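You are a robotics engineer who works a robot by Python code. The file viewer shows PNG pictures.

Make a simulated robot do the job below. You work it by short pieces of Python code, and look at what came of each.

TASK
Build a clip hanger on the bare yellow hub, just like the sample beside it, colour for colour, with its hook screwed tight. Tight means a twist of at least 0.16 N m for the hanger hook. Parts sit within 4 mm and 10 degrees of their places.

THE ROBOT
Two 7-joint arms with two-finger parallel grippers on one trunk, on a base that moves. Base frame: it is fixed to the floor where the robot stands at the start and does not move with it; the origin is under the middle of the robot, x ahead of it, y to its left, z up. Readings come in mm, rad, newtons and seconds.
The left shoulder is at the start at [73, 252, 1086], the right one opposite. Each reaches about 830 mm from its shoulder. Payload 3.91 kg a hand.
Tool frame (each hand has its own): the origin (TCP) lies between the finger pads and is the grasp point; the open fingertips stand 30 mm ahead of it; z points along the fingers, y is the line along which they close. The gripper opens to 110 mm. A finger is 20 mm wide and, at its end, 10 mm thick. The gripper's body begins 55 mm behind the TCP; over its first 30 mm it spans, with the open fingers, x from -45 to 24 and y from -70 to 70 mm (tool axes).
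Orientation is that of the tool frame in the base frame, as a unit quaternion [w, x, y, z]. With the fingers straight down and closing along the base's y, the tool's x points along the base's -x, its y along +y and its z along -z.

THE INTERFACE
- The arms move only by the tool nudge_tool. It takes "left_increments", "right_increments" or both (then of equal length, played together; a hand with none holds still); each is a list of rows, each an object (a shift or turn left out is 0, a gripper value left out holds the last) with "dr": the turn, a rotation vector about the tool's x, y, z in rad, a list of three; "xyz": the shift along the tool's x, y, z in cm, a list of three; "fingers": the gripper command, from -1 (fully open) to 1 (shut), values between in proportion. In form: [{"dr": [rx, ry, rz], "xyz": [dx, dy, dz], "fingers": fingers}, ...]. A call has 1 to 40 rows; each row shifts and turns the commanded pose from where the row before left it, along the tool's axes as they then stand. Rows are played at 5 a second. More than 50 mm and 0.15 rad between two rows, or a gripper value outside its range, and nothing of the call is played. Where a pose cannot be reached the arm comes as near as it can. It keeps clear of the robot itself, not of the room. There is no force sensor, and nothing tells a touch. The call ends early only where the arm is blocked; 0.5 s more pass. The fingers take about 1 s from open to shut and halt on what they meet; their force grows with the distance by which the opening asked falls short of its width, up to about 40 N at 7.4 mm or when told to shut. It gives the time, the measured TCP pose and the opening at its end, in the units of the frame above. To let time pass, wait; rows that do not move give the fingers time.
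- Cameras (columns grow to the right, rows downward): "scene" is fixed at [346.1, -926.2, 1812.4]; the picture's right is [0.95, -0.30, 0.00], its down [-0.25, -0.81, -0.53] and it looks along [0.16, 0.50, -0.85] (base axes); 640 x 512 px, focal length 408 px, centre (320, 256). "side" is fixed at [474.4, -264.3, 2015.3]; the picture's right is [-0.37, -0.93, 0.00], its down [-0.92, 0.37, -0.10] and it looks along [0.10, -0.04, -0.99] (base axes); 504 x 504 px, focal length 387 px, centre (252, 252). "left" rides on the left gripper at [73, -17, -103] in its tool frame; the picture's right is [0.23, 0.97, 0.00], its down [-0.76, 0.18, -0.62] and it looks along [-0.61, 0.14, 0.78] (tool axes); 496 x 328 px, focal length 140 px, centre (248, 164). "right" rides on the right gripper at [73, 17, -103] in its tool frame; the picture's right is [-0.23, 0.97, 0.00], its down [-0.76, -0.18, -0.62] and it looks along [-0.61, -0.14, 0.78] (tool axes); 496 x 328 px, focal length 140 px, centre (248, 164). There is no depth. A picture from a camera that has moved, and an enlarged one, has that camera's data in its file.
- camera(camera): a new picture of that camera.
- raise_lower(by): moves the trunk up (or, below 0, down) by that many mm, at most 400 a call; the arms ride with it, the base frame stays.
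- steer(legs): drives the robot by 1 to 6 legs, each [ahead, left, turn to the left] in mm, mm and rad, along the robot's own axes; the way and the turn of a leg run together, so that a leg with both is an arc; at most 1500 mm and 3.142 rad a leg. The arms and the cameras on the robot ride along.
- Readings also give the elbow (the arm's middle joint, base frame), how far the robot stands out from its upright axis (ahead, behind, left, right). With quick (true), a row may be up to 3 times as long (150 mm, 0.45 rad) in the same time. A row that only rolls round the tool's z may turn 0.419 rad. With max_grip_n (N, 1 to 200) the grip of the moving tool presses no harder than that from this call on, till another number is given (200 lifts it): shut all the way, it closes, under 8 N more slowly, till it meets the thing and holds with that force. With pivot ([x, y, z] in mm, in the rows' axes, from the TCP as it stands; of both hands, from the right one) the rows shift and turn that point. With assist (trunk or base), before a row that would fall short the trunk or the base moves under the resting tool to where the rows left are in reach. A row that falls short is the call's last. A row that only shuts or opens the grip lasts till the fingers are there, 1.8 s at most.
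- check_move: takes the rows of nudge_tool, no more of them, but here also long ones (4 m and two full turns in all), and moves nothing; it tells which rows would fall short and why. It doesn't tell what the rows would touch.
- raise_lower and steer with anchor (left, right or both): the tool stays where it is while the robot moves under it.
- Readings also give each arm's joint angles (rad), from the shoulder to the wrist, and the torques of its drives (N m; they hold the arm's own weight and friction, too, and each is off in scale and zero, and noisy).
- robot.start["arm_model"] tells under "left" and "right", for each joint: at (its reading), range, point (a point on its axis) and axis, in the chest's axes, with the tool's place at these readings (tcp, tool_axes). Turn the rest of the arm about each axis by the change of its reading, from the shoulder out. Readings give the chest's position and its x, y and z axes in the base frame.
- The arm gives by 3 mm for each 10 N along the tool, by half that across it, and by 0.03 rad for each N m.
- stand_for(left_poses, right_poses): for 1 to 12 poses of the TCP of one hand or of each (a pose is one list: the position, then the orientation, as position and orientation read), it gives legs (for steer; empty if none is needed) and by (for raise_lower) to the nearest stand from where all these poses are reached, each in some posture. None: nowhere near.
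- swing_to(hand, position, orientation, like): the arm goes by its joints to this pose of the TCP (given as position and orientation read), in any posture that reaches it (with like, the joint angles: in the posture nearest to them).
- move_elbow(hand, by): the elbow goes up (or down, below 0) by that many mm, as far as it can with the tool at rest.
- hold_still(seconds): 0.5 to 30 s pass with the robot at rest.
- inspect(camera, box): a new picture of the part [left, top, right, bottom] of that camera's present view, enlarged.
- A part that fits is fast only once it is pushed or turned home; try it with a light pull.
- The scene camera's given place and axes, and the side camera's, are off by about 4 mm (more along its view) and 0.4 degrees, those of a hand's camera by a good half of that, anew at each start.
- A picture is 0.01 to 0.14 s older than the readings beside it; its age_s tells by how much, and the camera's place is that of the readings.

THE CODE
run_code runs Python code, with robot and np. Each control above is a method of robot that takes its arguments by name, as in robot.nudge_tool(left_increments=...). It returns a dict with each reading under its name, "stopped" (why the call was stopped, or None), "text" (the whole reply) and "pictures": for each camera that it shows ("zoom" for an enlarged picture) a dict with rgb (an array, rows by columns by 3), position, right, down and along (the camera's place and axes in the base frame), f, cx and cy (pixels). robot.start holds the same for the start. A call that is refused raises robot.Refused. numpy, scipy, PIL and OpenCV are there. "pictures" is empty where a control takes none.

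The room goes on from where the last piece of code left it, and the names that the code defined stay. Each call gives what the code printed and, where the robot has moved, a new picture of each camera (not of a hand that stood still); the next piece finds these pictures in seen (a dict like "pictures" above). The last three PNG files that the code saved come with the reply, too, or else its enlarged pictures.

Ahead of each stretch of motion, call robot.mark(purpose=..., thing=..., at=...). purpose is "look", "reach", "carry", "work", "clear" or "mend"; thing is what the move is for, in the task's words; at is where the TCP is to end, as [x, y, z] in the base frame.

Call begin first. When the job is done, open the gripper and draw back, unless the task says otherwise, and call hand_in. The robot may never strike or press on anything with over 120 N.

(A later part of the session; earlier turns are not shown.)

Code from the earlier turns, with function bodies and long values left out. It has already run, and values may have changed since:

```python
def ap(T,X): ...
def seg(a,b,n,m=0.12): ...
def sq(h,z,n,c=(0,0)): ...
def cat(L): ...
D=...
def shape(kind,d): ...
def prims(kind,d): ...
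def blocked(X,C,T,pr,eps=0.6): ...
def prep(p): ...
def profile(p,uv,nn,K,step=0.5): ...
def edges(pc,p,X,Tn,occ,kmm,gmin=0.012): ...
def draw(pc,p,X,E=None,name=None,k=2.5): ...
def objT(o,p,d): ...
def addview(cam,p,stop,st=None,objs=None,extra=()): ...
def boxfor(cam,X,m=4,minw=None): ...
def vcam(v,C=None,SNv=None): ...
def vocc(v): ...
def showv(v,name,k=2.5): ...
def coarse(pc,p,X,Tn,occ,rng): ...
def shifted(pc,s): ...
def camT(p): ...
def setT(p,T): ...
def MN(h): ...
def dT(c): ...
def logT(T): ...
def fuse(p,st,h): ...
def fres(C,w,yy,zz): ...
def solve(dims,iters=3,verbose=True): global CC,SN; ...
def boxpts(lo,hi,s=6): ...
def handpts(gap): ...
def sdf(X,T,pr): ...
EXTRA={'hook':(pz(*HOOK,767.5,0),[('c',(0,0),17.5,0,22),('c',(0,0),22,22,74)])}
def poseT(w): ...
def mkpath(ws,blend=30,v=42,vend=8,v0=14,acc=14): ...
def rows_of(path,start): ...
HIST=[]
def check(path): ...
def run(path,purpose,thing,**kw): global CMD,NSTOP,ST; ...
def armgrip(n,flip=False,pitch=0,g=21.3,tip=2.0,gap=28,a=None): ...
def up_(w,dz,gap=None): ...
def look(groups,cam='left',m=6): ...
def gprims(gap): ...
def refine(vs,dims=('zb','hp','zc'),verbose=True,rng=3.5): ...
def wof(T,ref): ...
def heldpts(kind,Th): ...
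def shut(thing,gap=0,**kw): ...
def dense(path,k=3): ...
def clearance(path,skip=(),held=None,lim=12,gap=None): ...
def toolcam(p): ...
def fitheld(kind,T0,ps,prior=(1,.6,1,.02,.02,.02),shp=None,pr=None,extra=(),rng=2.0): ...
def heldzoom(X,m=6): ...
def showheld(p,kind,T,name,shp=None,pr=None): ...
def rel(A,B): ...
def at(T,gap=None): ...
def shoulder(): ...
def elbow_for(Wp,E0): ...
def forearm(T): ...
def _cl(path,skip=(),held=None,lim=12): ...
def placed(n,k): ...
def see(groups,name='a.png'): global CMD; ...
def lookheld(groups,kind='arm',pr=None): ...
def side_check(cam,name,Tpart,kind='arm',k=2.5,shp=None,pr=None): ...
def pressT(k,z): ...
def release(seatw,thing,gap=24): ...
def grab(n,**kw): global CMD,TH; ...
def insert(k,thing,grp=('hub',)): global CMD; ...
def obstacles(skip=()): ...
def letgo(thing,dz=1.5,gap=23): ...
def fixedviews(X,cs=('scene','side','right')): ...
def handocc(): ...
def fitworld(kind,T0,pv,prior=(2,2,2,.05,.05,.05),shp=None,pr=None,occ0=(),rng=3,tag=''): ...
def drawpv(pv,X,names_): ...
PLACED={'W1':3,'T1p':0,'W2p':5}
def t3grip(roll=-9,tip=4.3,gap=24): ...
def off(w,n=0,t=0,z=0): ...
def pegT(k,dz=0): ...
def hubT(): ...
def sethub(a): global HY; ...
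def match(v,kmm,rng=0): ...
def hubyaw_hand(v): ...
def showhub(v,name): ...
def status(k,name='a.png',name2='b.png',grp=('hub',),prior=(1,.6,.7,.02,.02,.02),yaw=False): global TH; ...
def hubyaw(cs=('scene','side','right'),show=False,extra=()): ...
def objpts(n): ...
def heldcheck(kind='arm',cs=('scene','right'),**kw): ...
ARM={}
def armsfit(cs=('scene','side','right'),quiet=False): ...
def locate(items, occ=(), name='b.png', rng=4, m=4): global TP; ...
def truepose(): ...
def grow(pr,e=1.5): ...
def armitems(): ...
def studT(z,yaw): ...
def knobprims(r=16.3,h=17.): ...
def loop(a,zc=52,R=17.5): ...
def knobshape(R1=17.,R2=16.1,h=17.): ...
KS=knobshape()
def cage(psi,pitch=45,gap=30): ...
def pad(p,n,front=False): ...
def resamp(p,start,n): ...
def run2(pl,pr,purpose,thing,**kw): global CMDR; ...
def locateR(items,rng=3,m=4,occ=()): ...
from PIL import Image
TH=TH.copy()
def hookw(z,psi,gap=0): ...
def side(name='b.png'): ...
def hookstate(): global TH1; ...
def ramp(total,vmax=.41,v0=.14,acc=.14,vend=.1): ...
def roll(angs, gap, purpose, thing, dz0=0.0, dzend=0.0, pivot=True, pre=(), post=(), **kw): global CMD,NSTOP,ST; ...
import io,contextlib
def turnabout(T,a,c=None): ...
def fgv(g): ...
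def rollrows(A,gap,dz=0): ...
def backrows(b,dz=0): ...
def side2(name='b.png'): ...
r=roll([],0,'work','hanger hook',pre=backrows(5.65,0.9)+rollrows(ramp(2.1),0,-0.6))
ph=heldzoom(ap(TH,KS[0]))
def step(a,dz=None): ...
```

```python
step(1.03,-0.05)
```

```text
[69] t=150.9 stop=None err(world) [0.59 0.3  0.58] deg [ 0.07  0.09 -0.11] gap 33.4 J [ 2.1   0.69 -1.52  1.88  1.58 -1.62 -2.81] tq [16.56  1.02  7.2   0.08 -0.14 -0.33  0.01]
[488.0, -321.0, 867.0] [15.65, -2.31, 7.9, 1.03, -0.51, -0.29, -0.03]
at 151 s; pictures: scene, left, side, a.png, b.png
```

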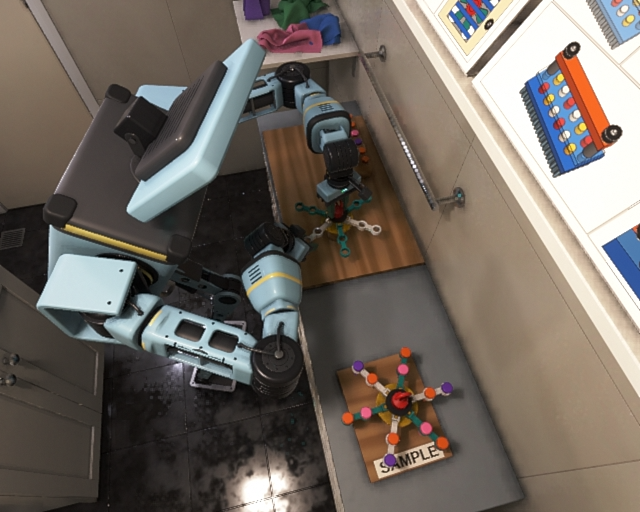

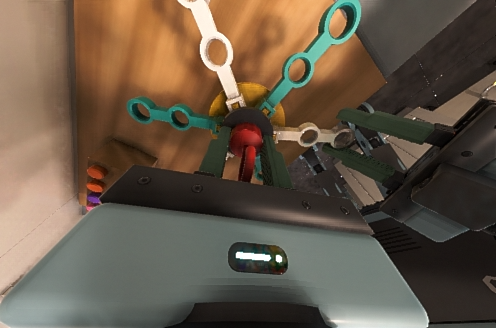

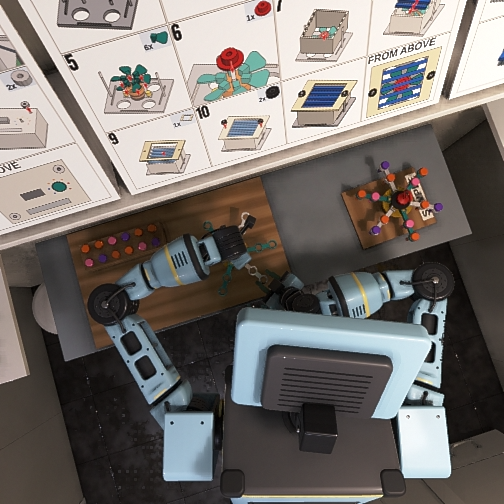

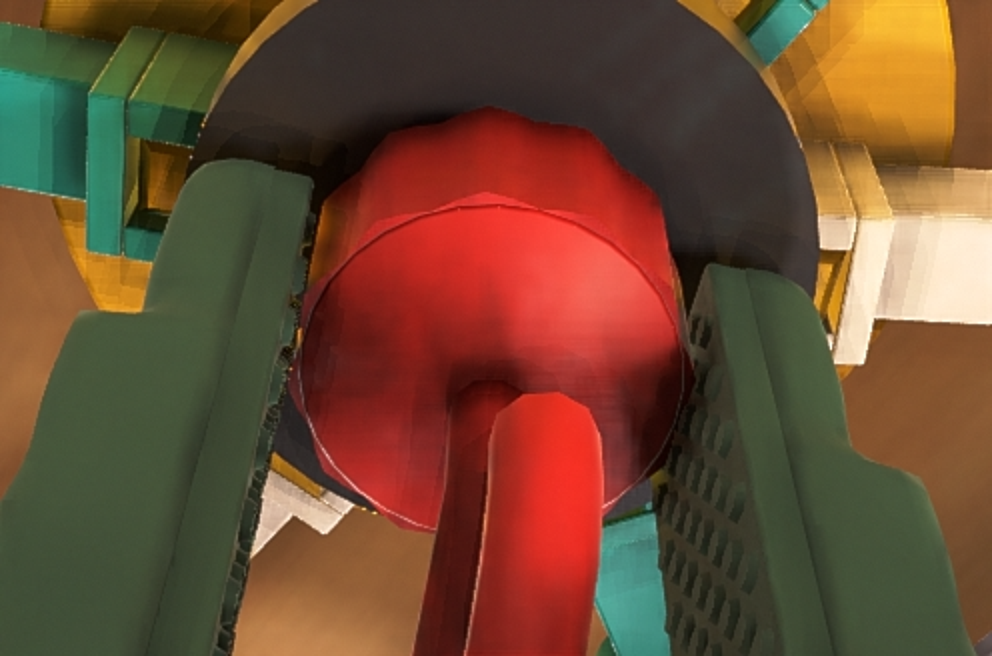

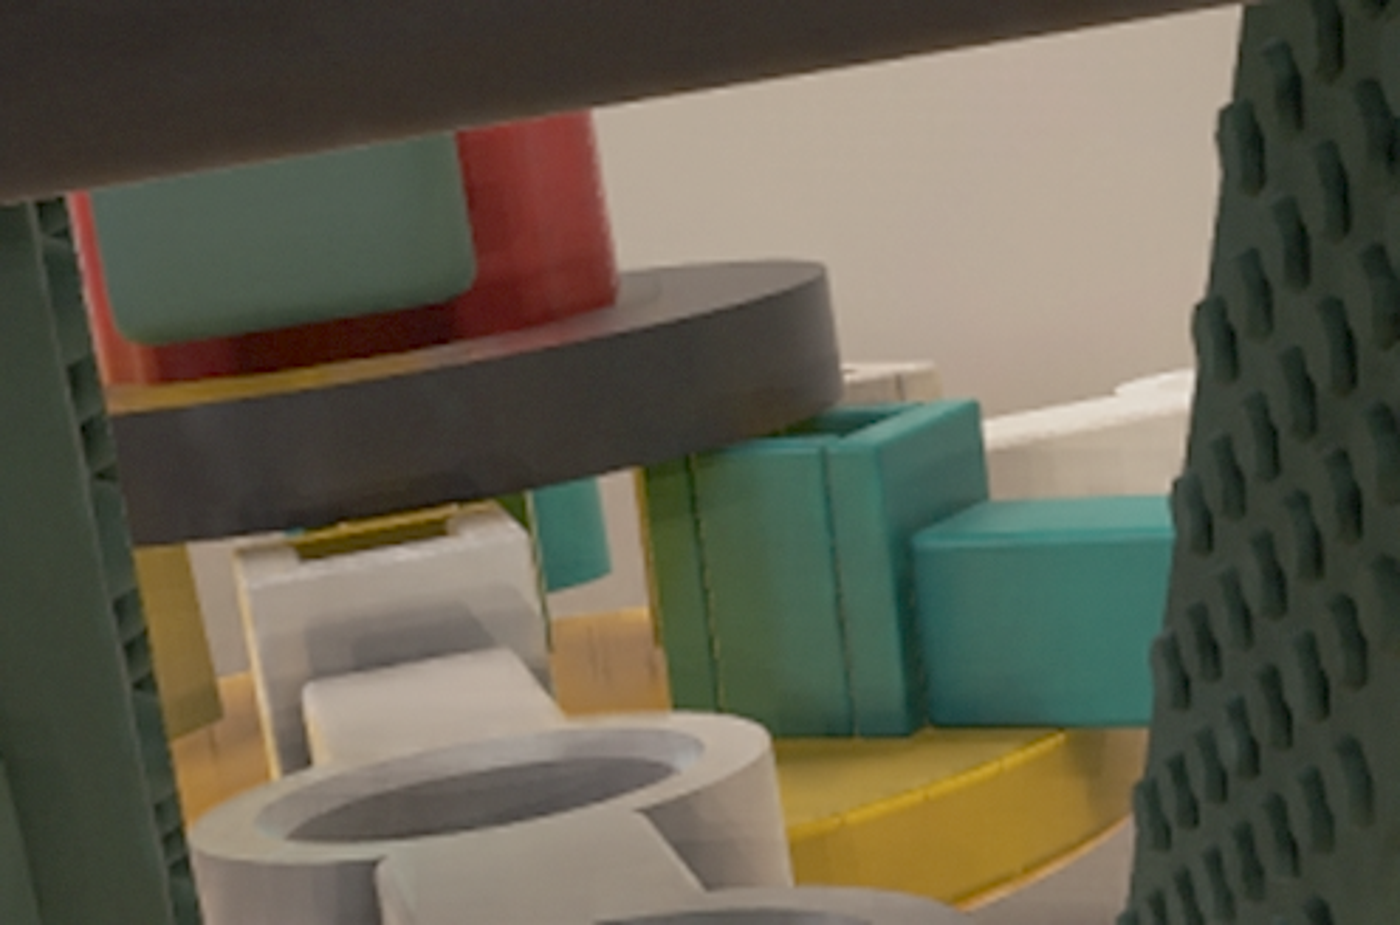

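```python
r=roll([],0,'work','hanger hook',pre=backrows(5.67,1.2)+rollrows(ramp(3.2),0,-0.6))
ph=heldzoom(ap(TH,KS[0]));Image.fromarray(ph['rgb']).resize((992,656)).save('a.png')
p=side2();print(r['right_position'],r['right_joint torques'])
```

```text
[70] t=159.5 stop=None err(world) [ 0.35 -0.2  -0.22] deg [ 0.03  0.16 -0.13] gap 32.6 J [ 2.12  0.68 -1.55  1.87  1.59 -1.6  -0.34] tq [16.97 -0.17  7.26  0.48  0.06 -0.16  0.01]
[488.1, -320.9, 866.8] [16.16, -2.34, 8.13, 1.19, -0.5, -0.34, -0.04]
at 159 s; pictures: scene, left, side, a.png, b.png
```

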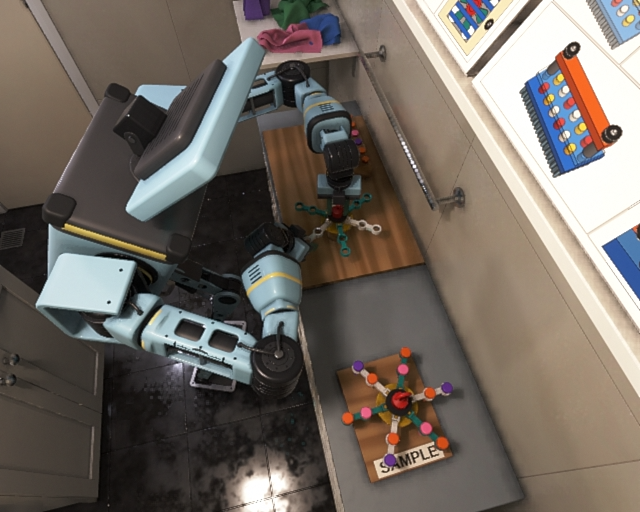

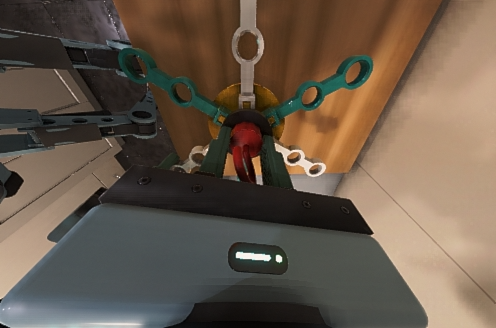

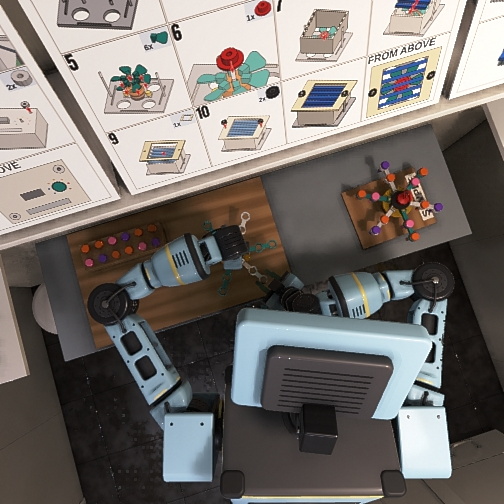

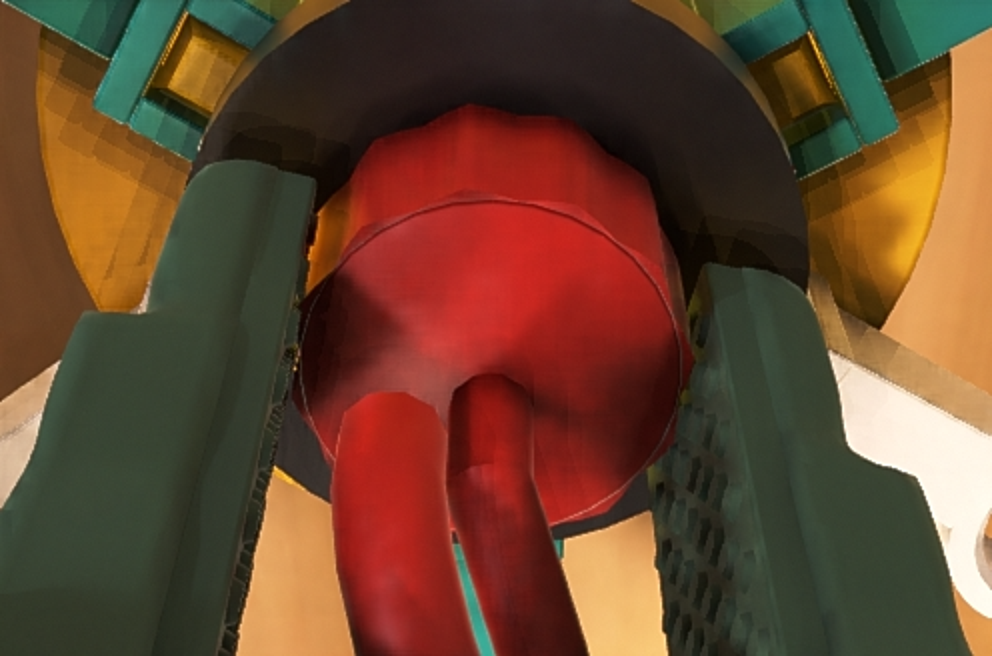

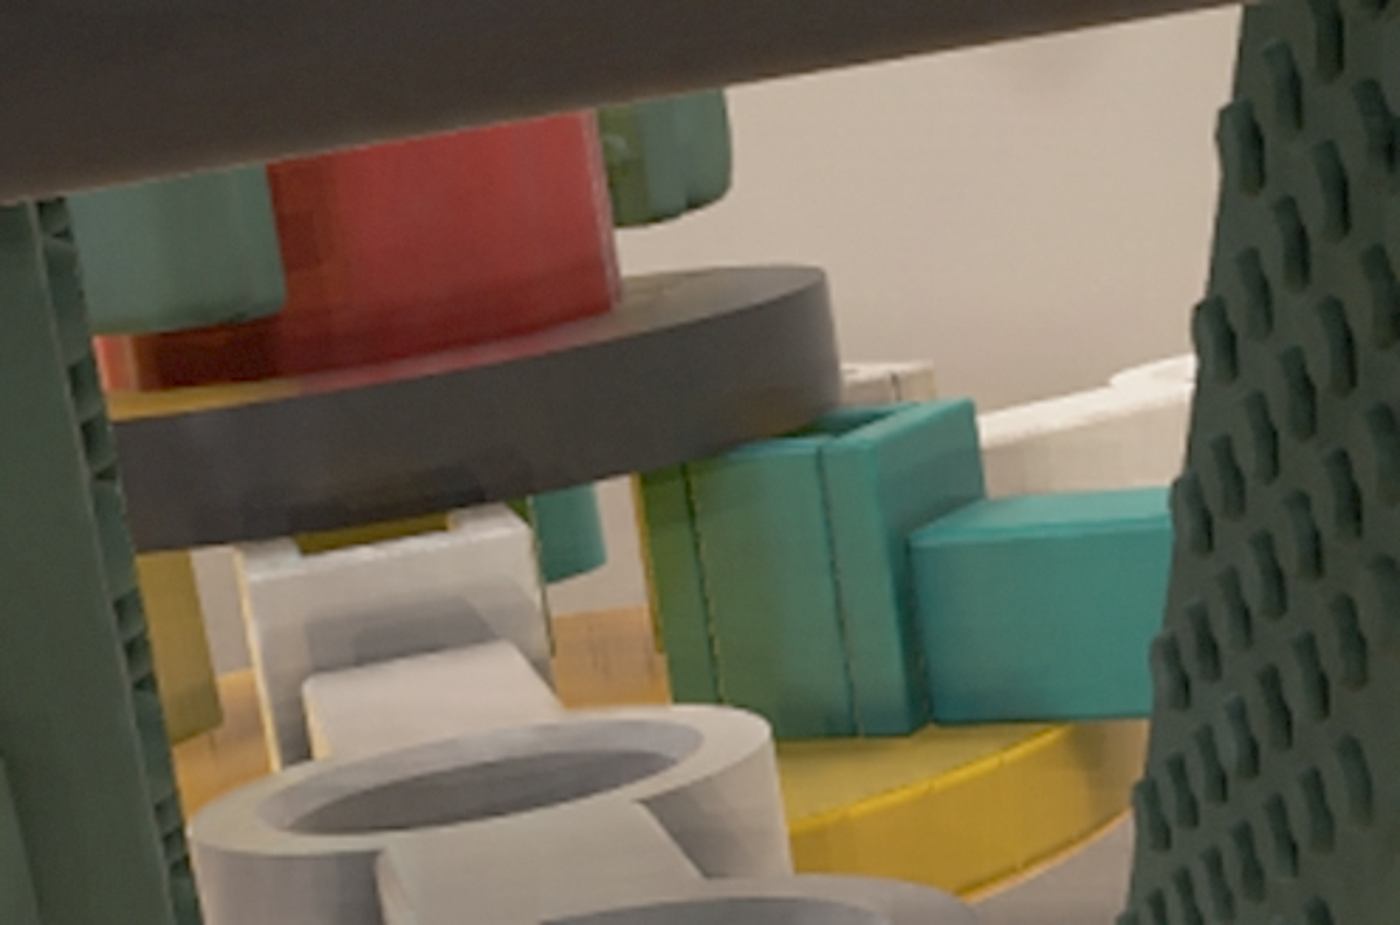

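```python
step(0.9,-0.25)
```

```text
[71] t=160.8 stop=None err(world) [-0.72  1.33  1.13] deg [ 0.11  0.02 -0.03] gap 32.6 J [ 2.1   0.68 -1.53  1.88  1.58 -1.61 -1.24] tq [16.42  1.45  6.83  0.12 -0.14 -0.45  0.04]
[488.1, -321.0, 867.0] [15.4, -2.51, 7.92, 0.99, -0.51, -0.3, -0.04]
at 161 s; pictures: scene, left, side, a.png, b.png
```

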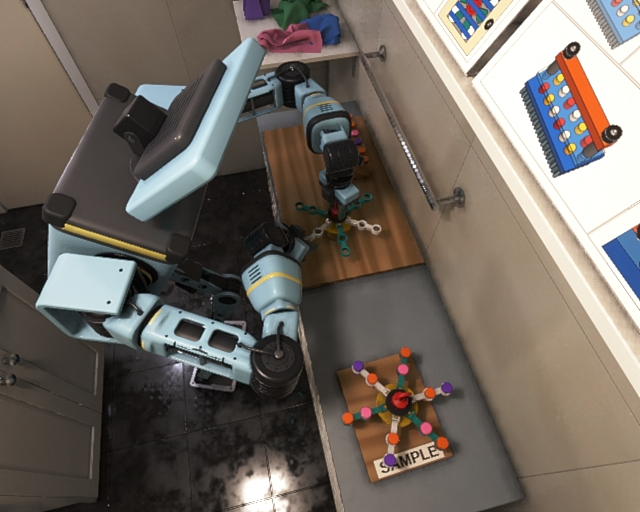

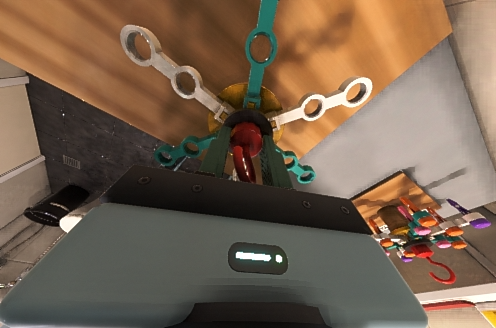

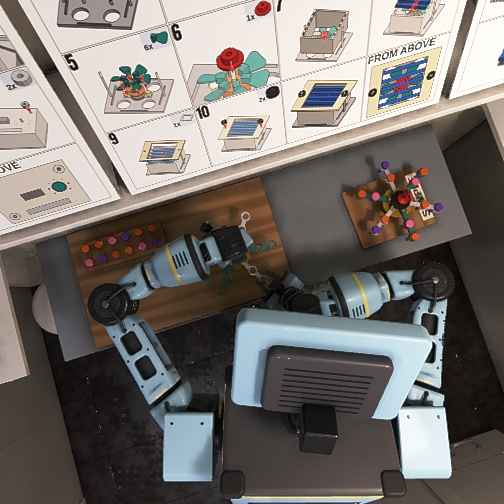

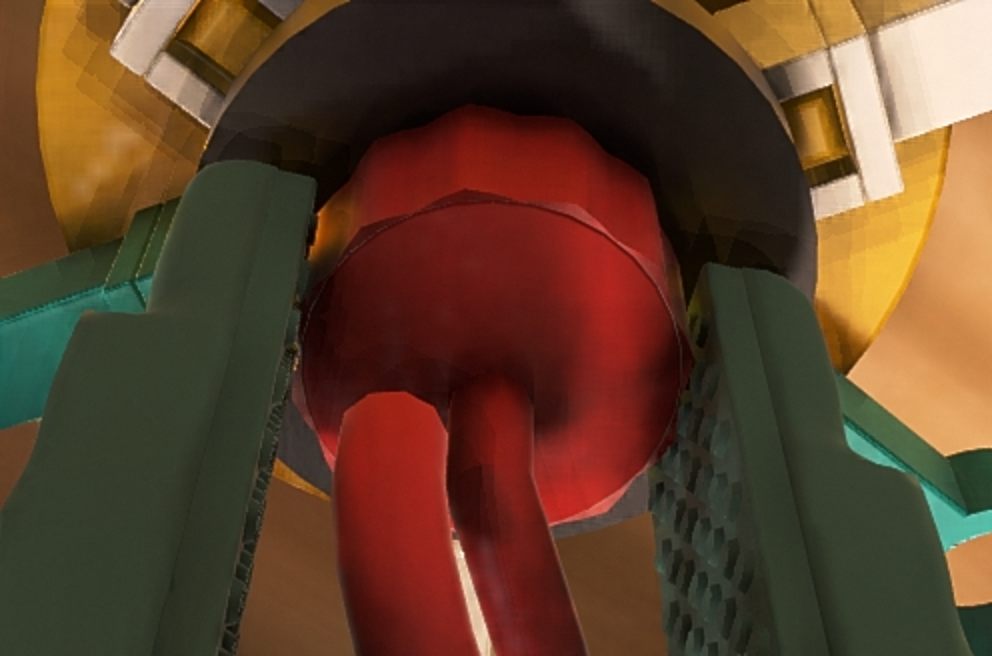

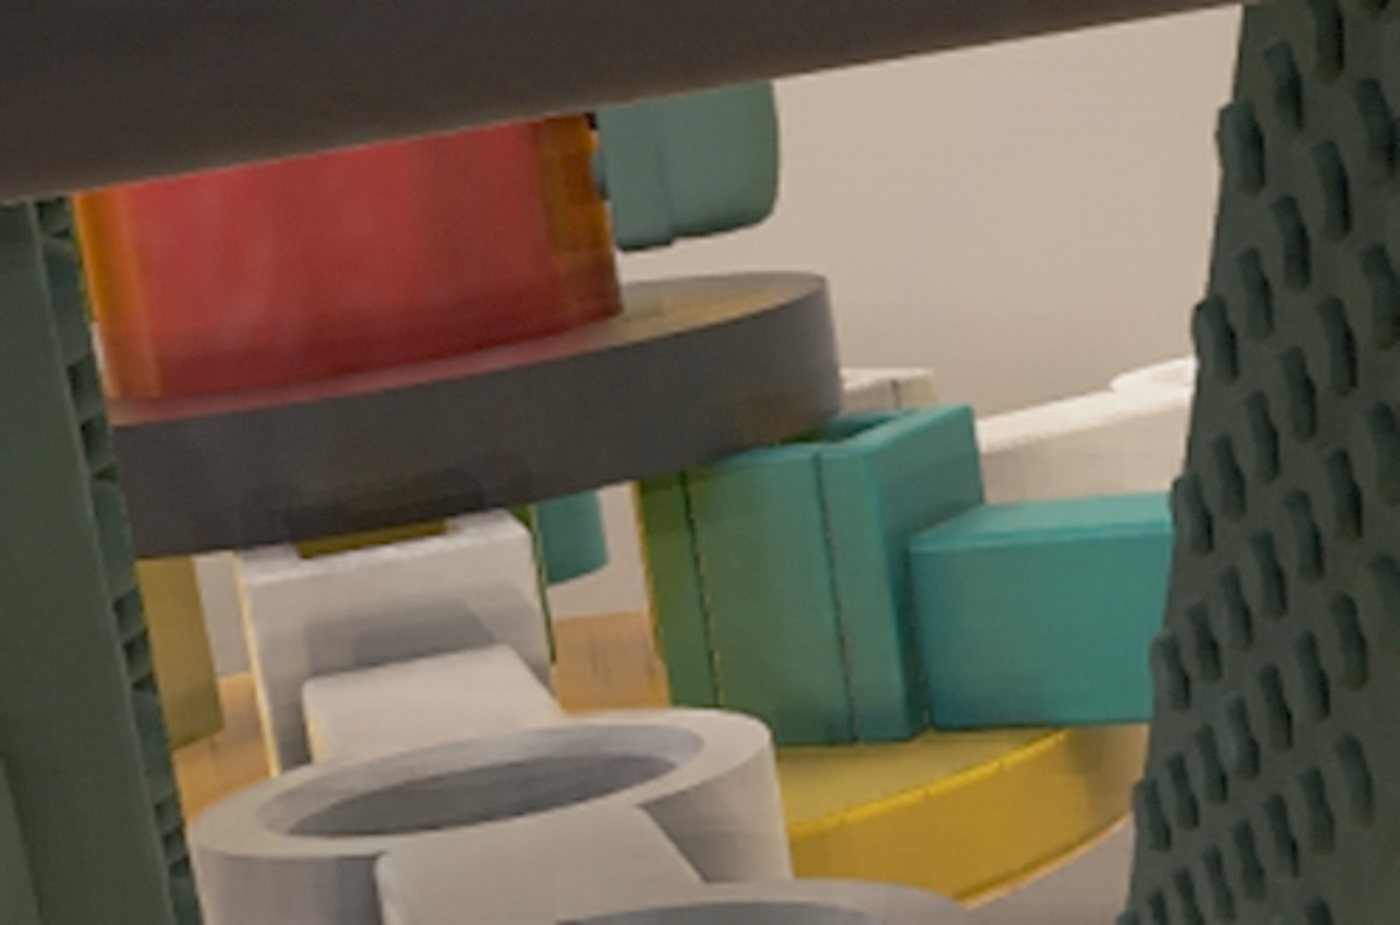

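```python
step(0.8,-0.05)
```

```text
[72] t=162.1 stop=None err(world) [-0.39  0.21  1.18] deg [ 0.25  0.06 -0.02] gap 32.6 J [ 2.1   0.68 -1.53  1.88  1.58 -1.61 -2.04] tq [16.84 -0.05  7.42 -0.08 -0.05 -0.27  0.06]
[488.1, -320.9, 867.0] [15.86, -2.45, 7.96, 1.04, -0.54, -0.38, -0.05]
at 162 s; pictures: scene, left, side, a.png, b.png
```

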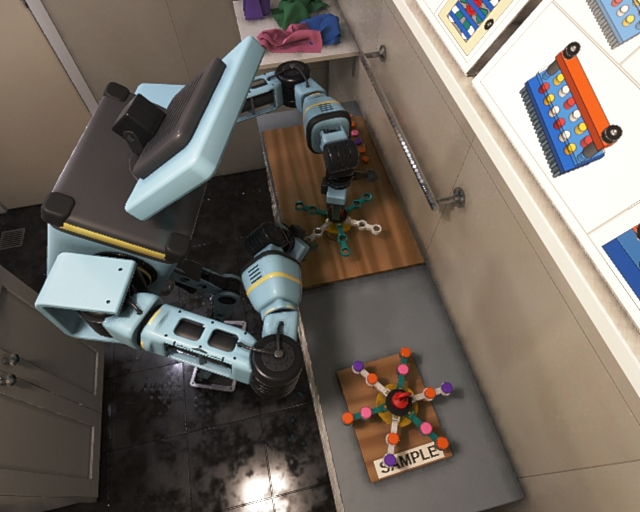

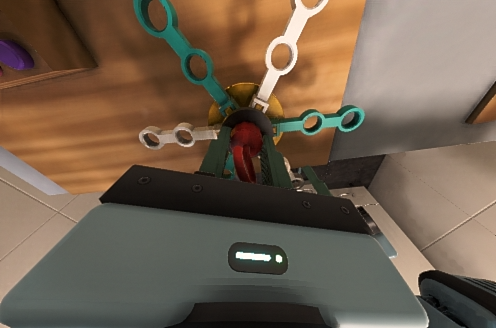

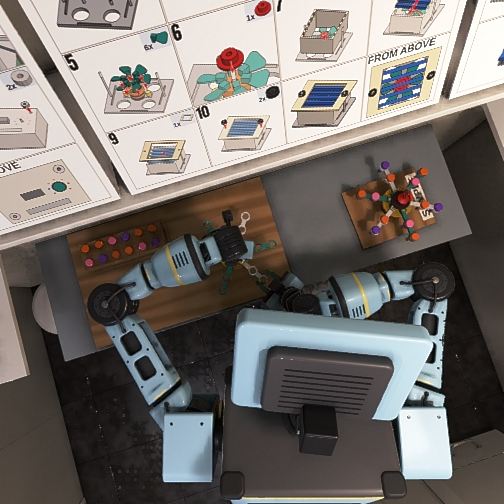

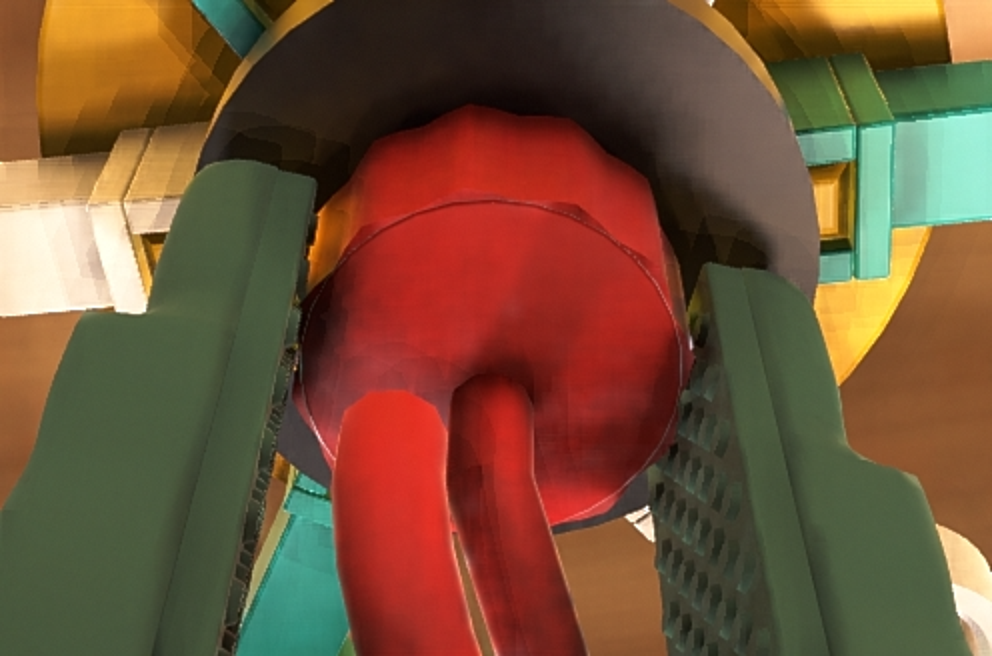

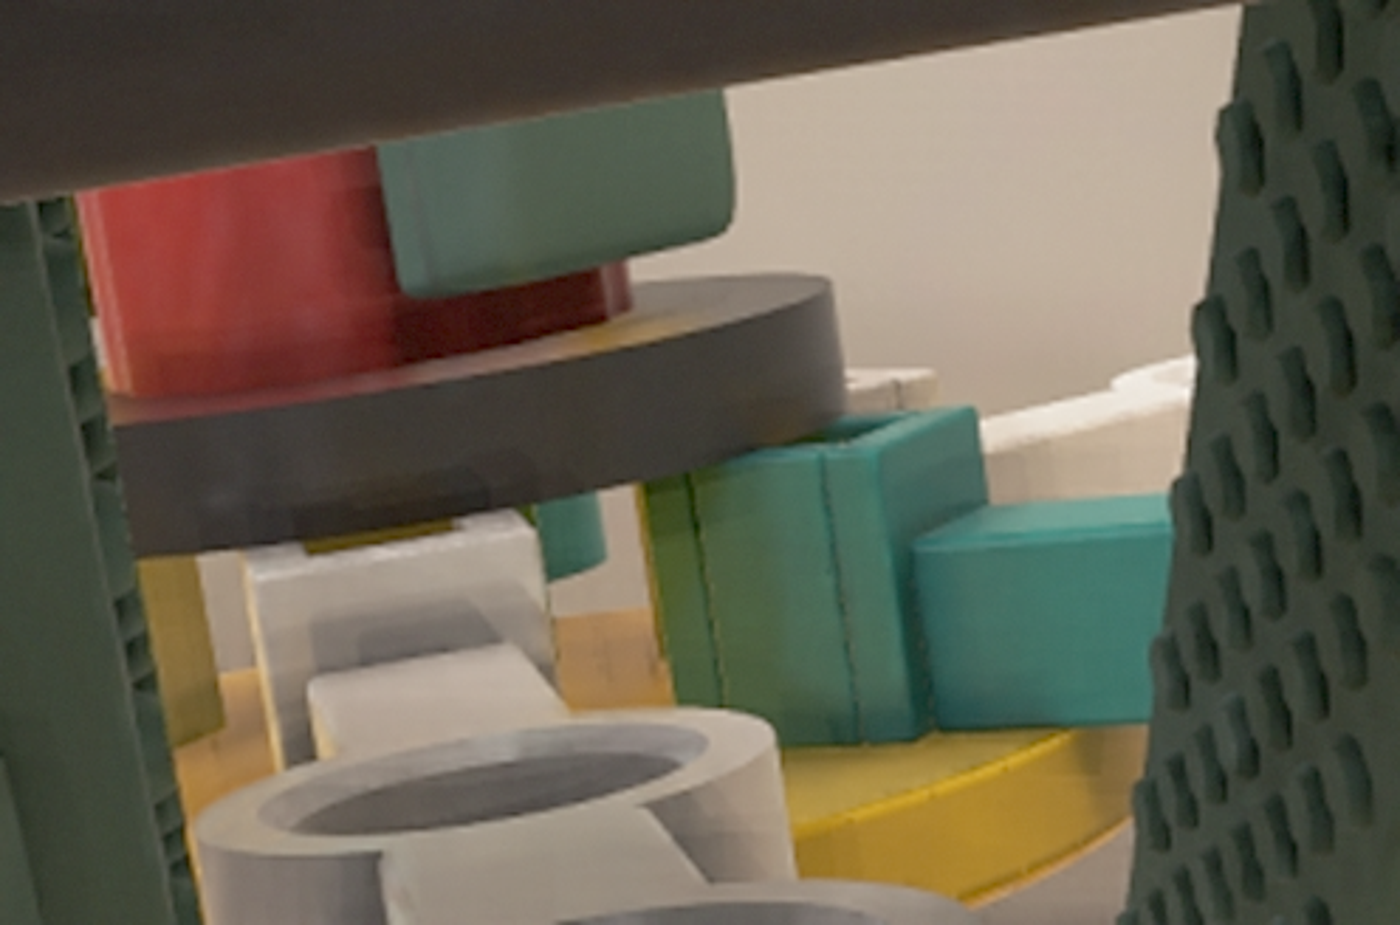

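```python
def armsfit2(names=None,cs=('scene','side'),prior=(.4,.4,.5,.02,.03,.03)):
    for n,k in PLACED.items():
        if names and n not in names: continue
        T0=ARM[n];pv=fixedviews(ap(T0,shape('arm',D)[0]),cs);s=io.StringIO()
        try:
            with contextlib.redirect_stdout(s):
                T=fitworld('arm',T0,pv,prior=prior,occ0=handocc()+[(hubT(),prims('hub',D)[:3])]+[v for m,v in EXTRA.items() if m!=n],tag=n)
        except Exception as e: print(n,'fail');continue
        ARM[n]=T;EXTRA[n]=(T,prims('arm',D));print(n,rel(pegT(k),T),s.getvalue().split(' n ')[-1].strip())
armsfit2()
step(0.76,-0.05)
```

```text
W1 [-0.13 -0.31  0.6   0.59 -0.48  5.37] [114, 88] med 0.44
T1p [-0.24 -0.8   0.75  0.02  0.32 -0.61] [105, 25] med 0.4
W2p [-0.06 -1.04  1.04  0.55  0.89 -0.51] [127, 39] med 0.47
T3p [-0.27  0.11  0.98  0.49  0.67 -0.83] [131, 71] med 0.57
T2p [-0.51 -0.35  1.2   1.05  0.1  -1.3 ] [112, 86] med 0.59
W3p [-0.3   0.07  1.44 -0.19  3.21 -1.31] [26] med 1.58
[73] t=163.2 stop=None err(world) [ 0.   -0.8   0.23] deg [0.26 0.37 0.3 ] gap 32.6 J [ 2.1   0.68 -1.53  1.87  1.58 -1.61 -2.8 ] tq [16.86 -0.85  7.99 -0.45 -0.28  0.01 -0.05]
[488.0, -320.6, 867.2] [15.17, -2.65, 7.89, 0.81, -0.5, -0.26, -0.02]
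at 163 s; pictures: scene, left, side, a.png, b.png
```

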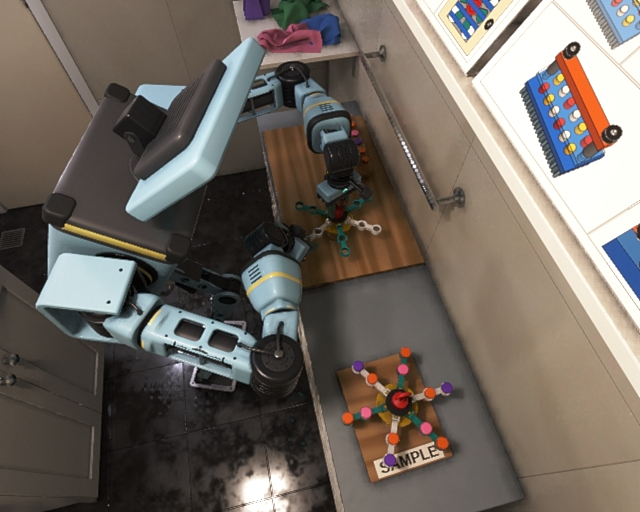

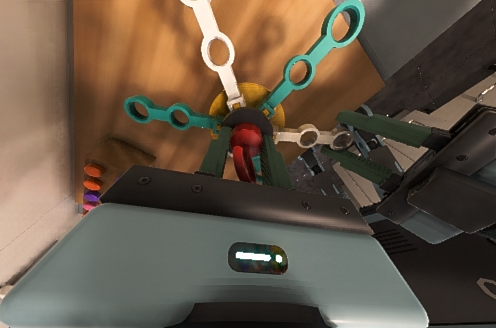

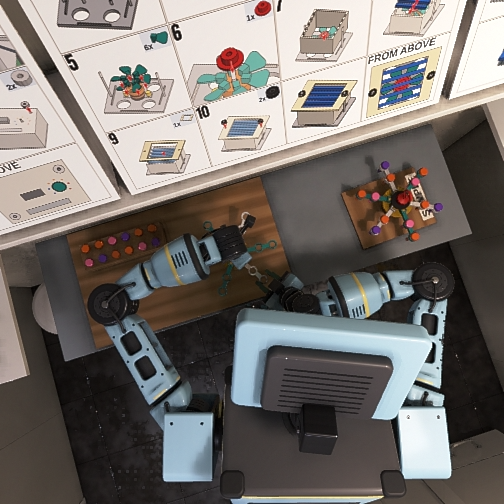

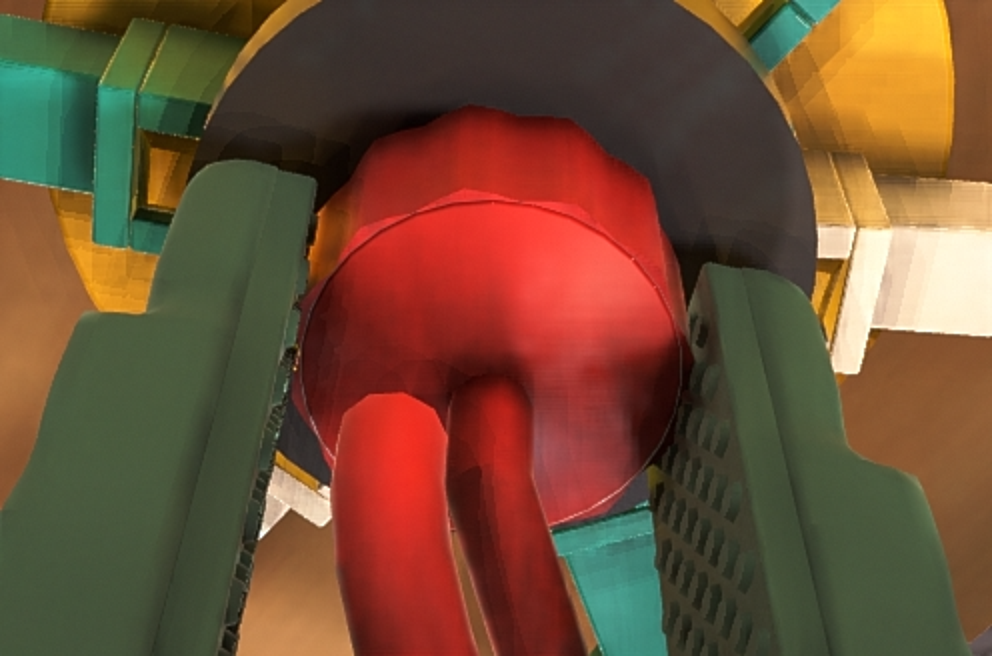

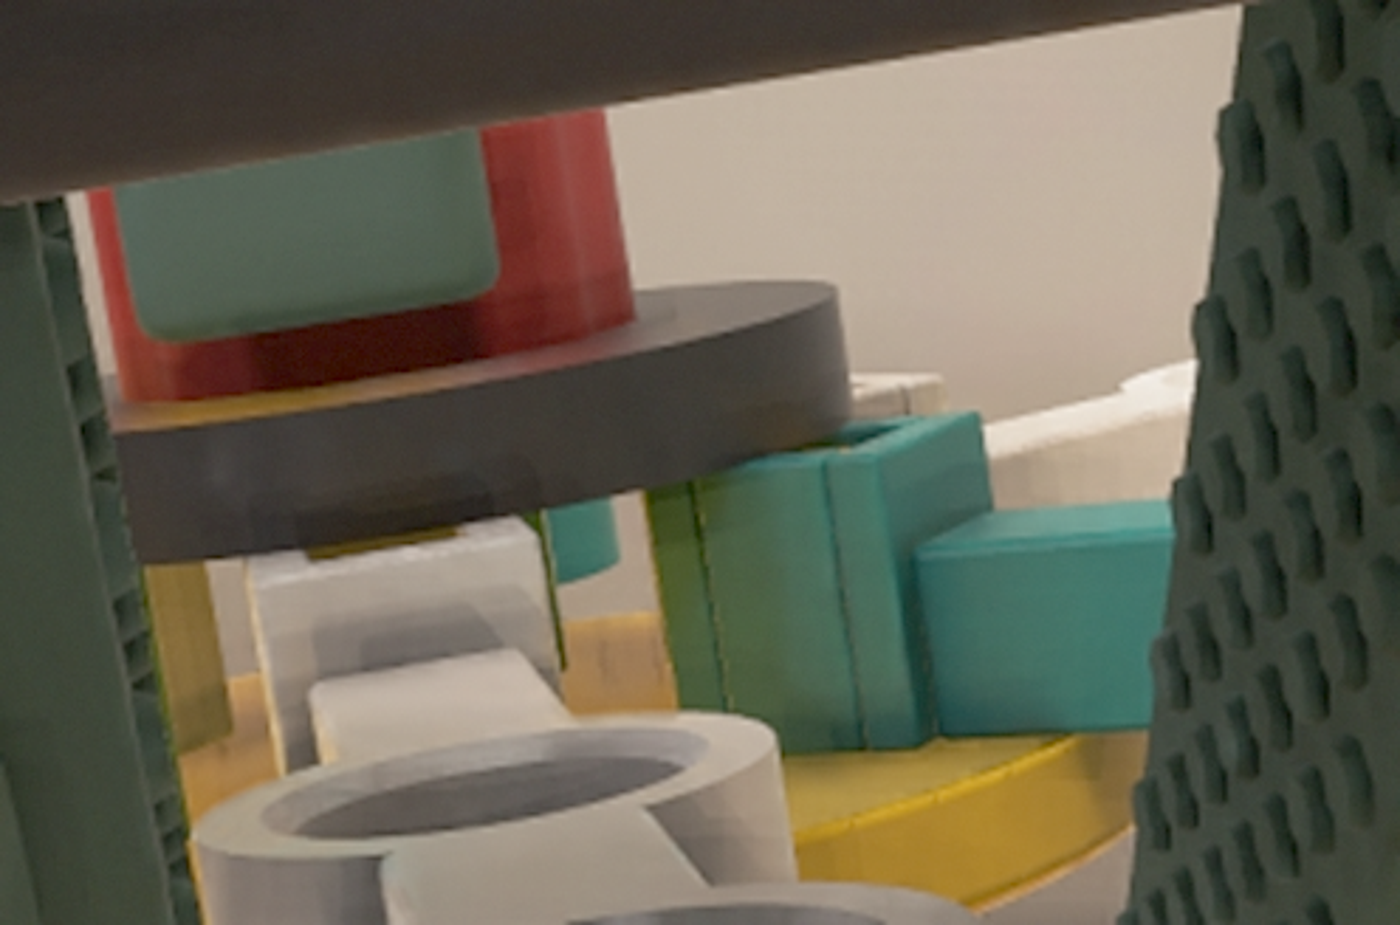

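```python
def tq(n=4):
    L=[];R=[]
    for _ in range(n):
        r=robot.hold_still(seconds=0.5);L.append(r['left_joint torques']);R.append(r['right_joint torques'])
    L=np.array(L);R=np.array(R);print('J7',L[:,6],'mean',L[:,6].mean().round(3),'\nright',R.mean(0),'sd',R.std(0));return L,R
L,R=tq(3)
print([(i,h[1]['left_joint torques'][6]) for i,h in enumerate(HIST)][-40:])
armsfit2()
```

```text
J7 [-0.09  0.02  0.04] mean -0.01 
right [15.52 -2.23  7.9   1.01 -0.5  -0.32 -0.04] sd [0.22 0.16 0.06 0.03 0.02 0.   0.  ]
[(32, 0.0), (33, 0.05), (34, 0.03), (35, 0.06), (36, 0.09), (37, 0.02), (38, 0.01), (39, 0.09), (40, 0.06), (41, 0.07), (42, -0.03), (43, 0.02), (44, -0.02), (45, 0.09), (46, 0.02), (47, 0.05), (48, 0.06), (49, 0.07), (50, 0.02), (51, 0.04), (52, -0.01), (53, 0.07), (54, 0.01), (55, 0.03), (56, 0.05), (57, 0.01), (58, -0.01), (59, 0.01), (60, 0.07), (61, -0.01), (62, 0.04), (63, 0.08), (64, 0.07), (65, 0.03), (66, 0.06), (67, 0.01), (68, 0.01), (69, 0.04), (70, 0.06), (71, -0.05)]
W1 [-0.15 -0.49  0.55  0.45 -0.6   5.36] [115, 82] med 0.51
T1p [-0.24 -1.19  0.66  0.24  0.13 -1.05] [47, 24] med 0.36
W2p [-0.07 -1.33  0.85  0.36  0.7  -0.9 ] [126] med 0.51
T3p [-0.18 -0.1   0.69  0.57  0.12 -1.35] [129, 79] med 0.61
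T2p [-0.6  -0.59  1.15  1.14 -0.32 -1.76] [104, 86] med 0.59
W3p [-0.81  0.08  1.34 -0.34  3.3  -2.89] [31] med 1.68
at 165 s; pictures: scene, side, 876_zoom.png, 878_zoom.png, 880_zoom.png
```

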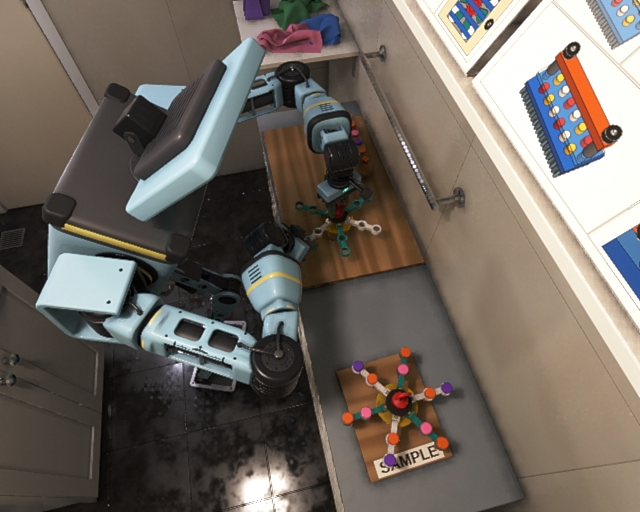

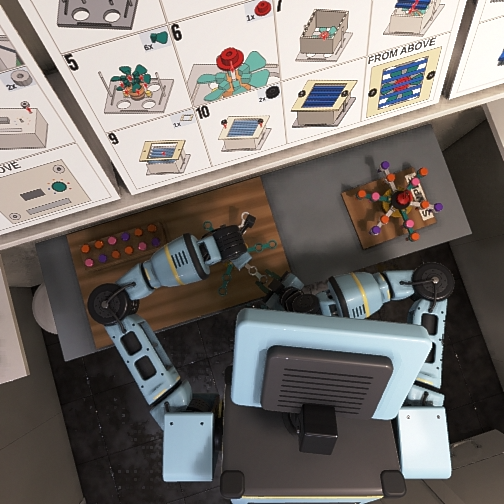

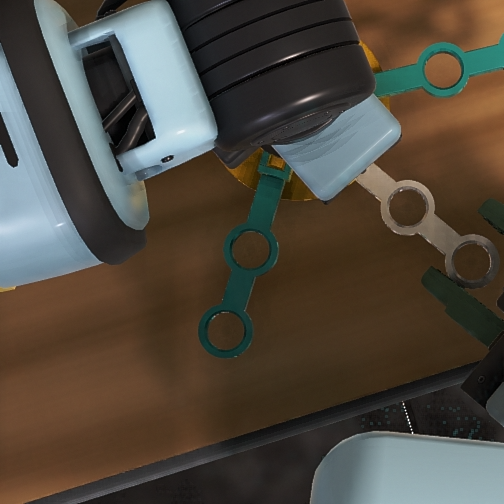

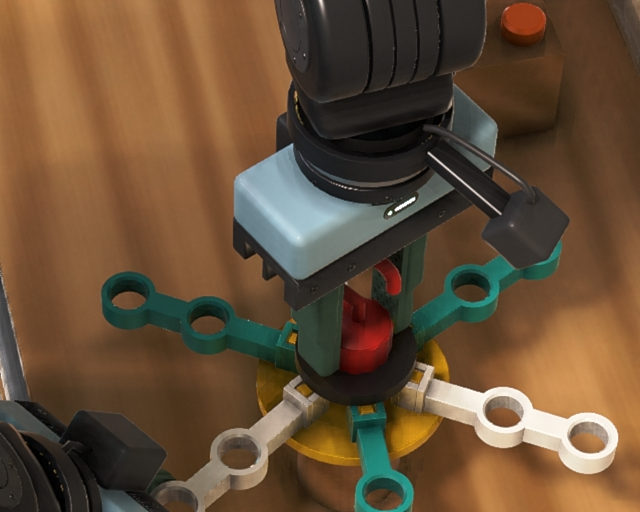

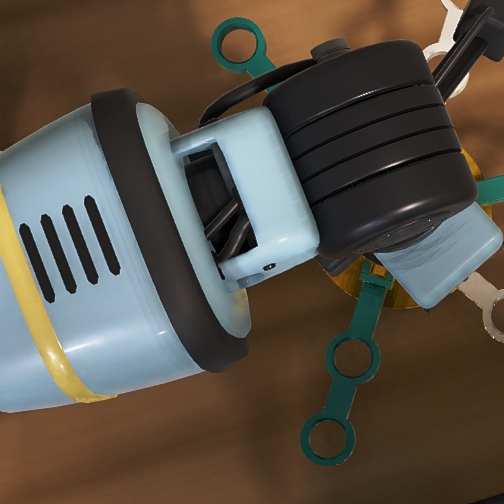

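```python
r=roll([],0,'work','hanger hook',pre=backrows(1.33,0.0)+rollrows([.1,.1,.06],0))
ph=heldzoom(ap(TH,KS[0]));Image.fromarray(ph['rgb']).resize((992,656)).save('a.png')
p=side2();print(r['right_position'],r['right_joint torques'])
```

```text
[74] t=169.3 stop=None err(world) [ 0.71 -1.58  1.03] deg [0.25 0.21 0.21] gap 33.2 J [ 2.12  0.68 -1.54  1.87  1.59 -1.6  -1.73] tq [16.25 -0.22  7.54  0.49  0.02 -0.15 -0.05]
[487.9, -320.4, 866.9] [15.95, -1.45, 7.86, 0.64, -0.57, -0.13, -0.04]
at 169 s; pictures: scene, left, side, a.png, b.png
```

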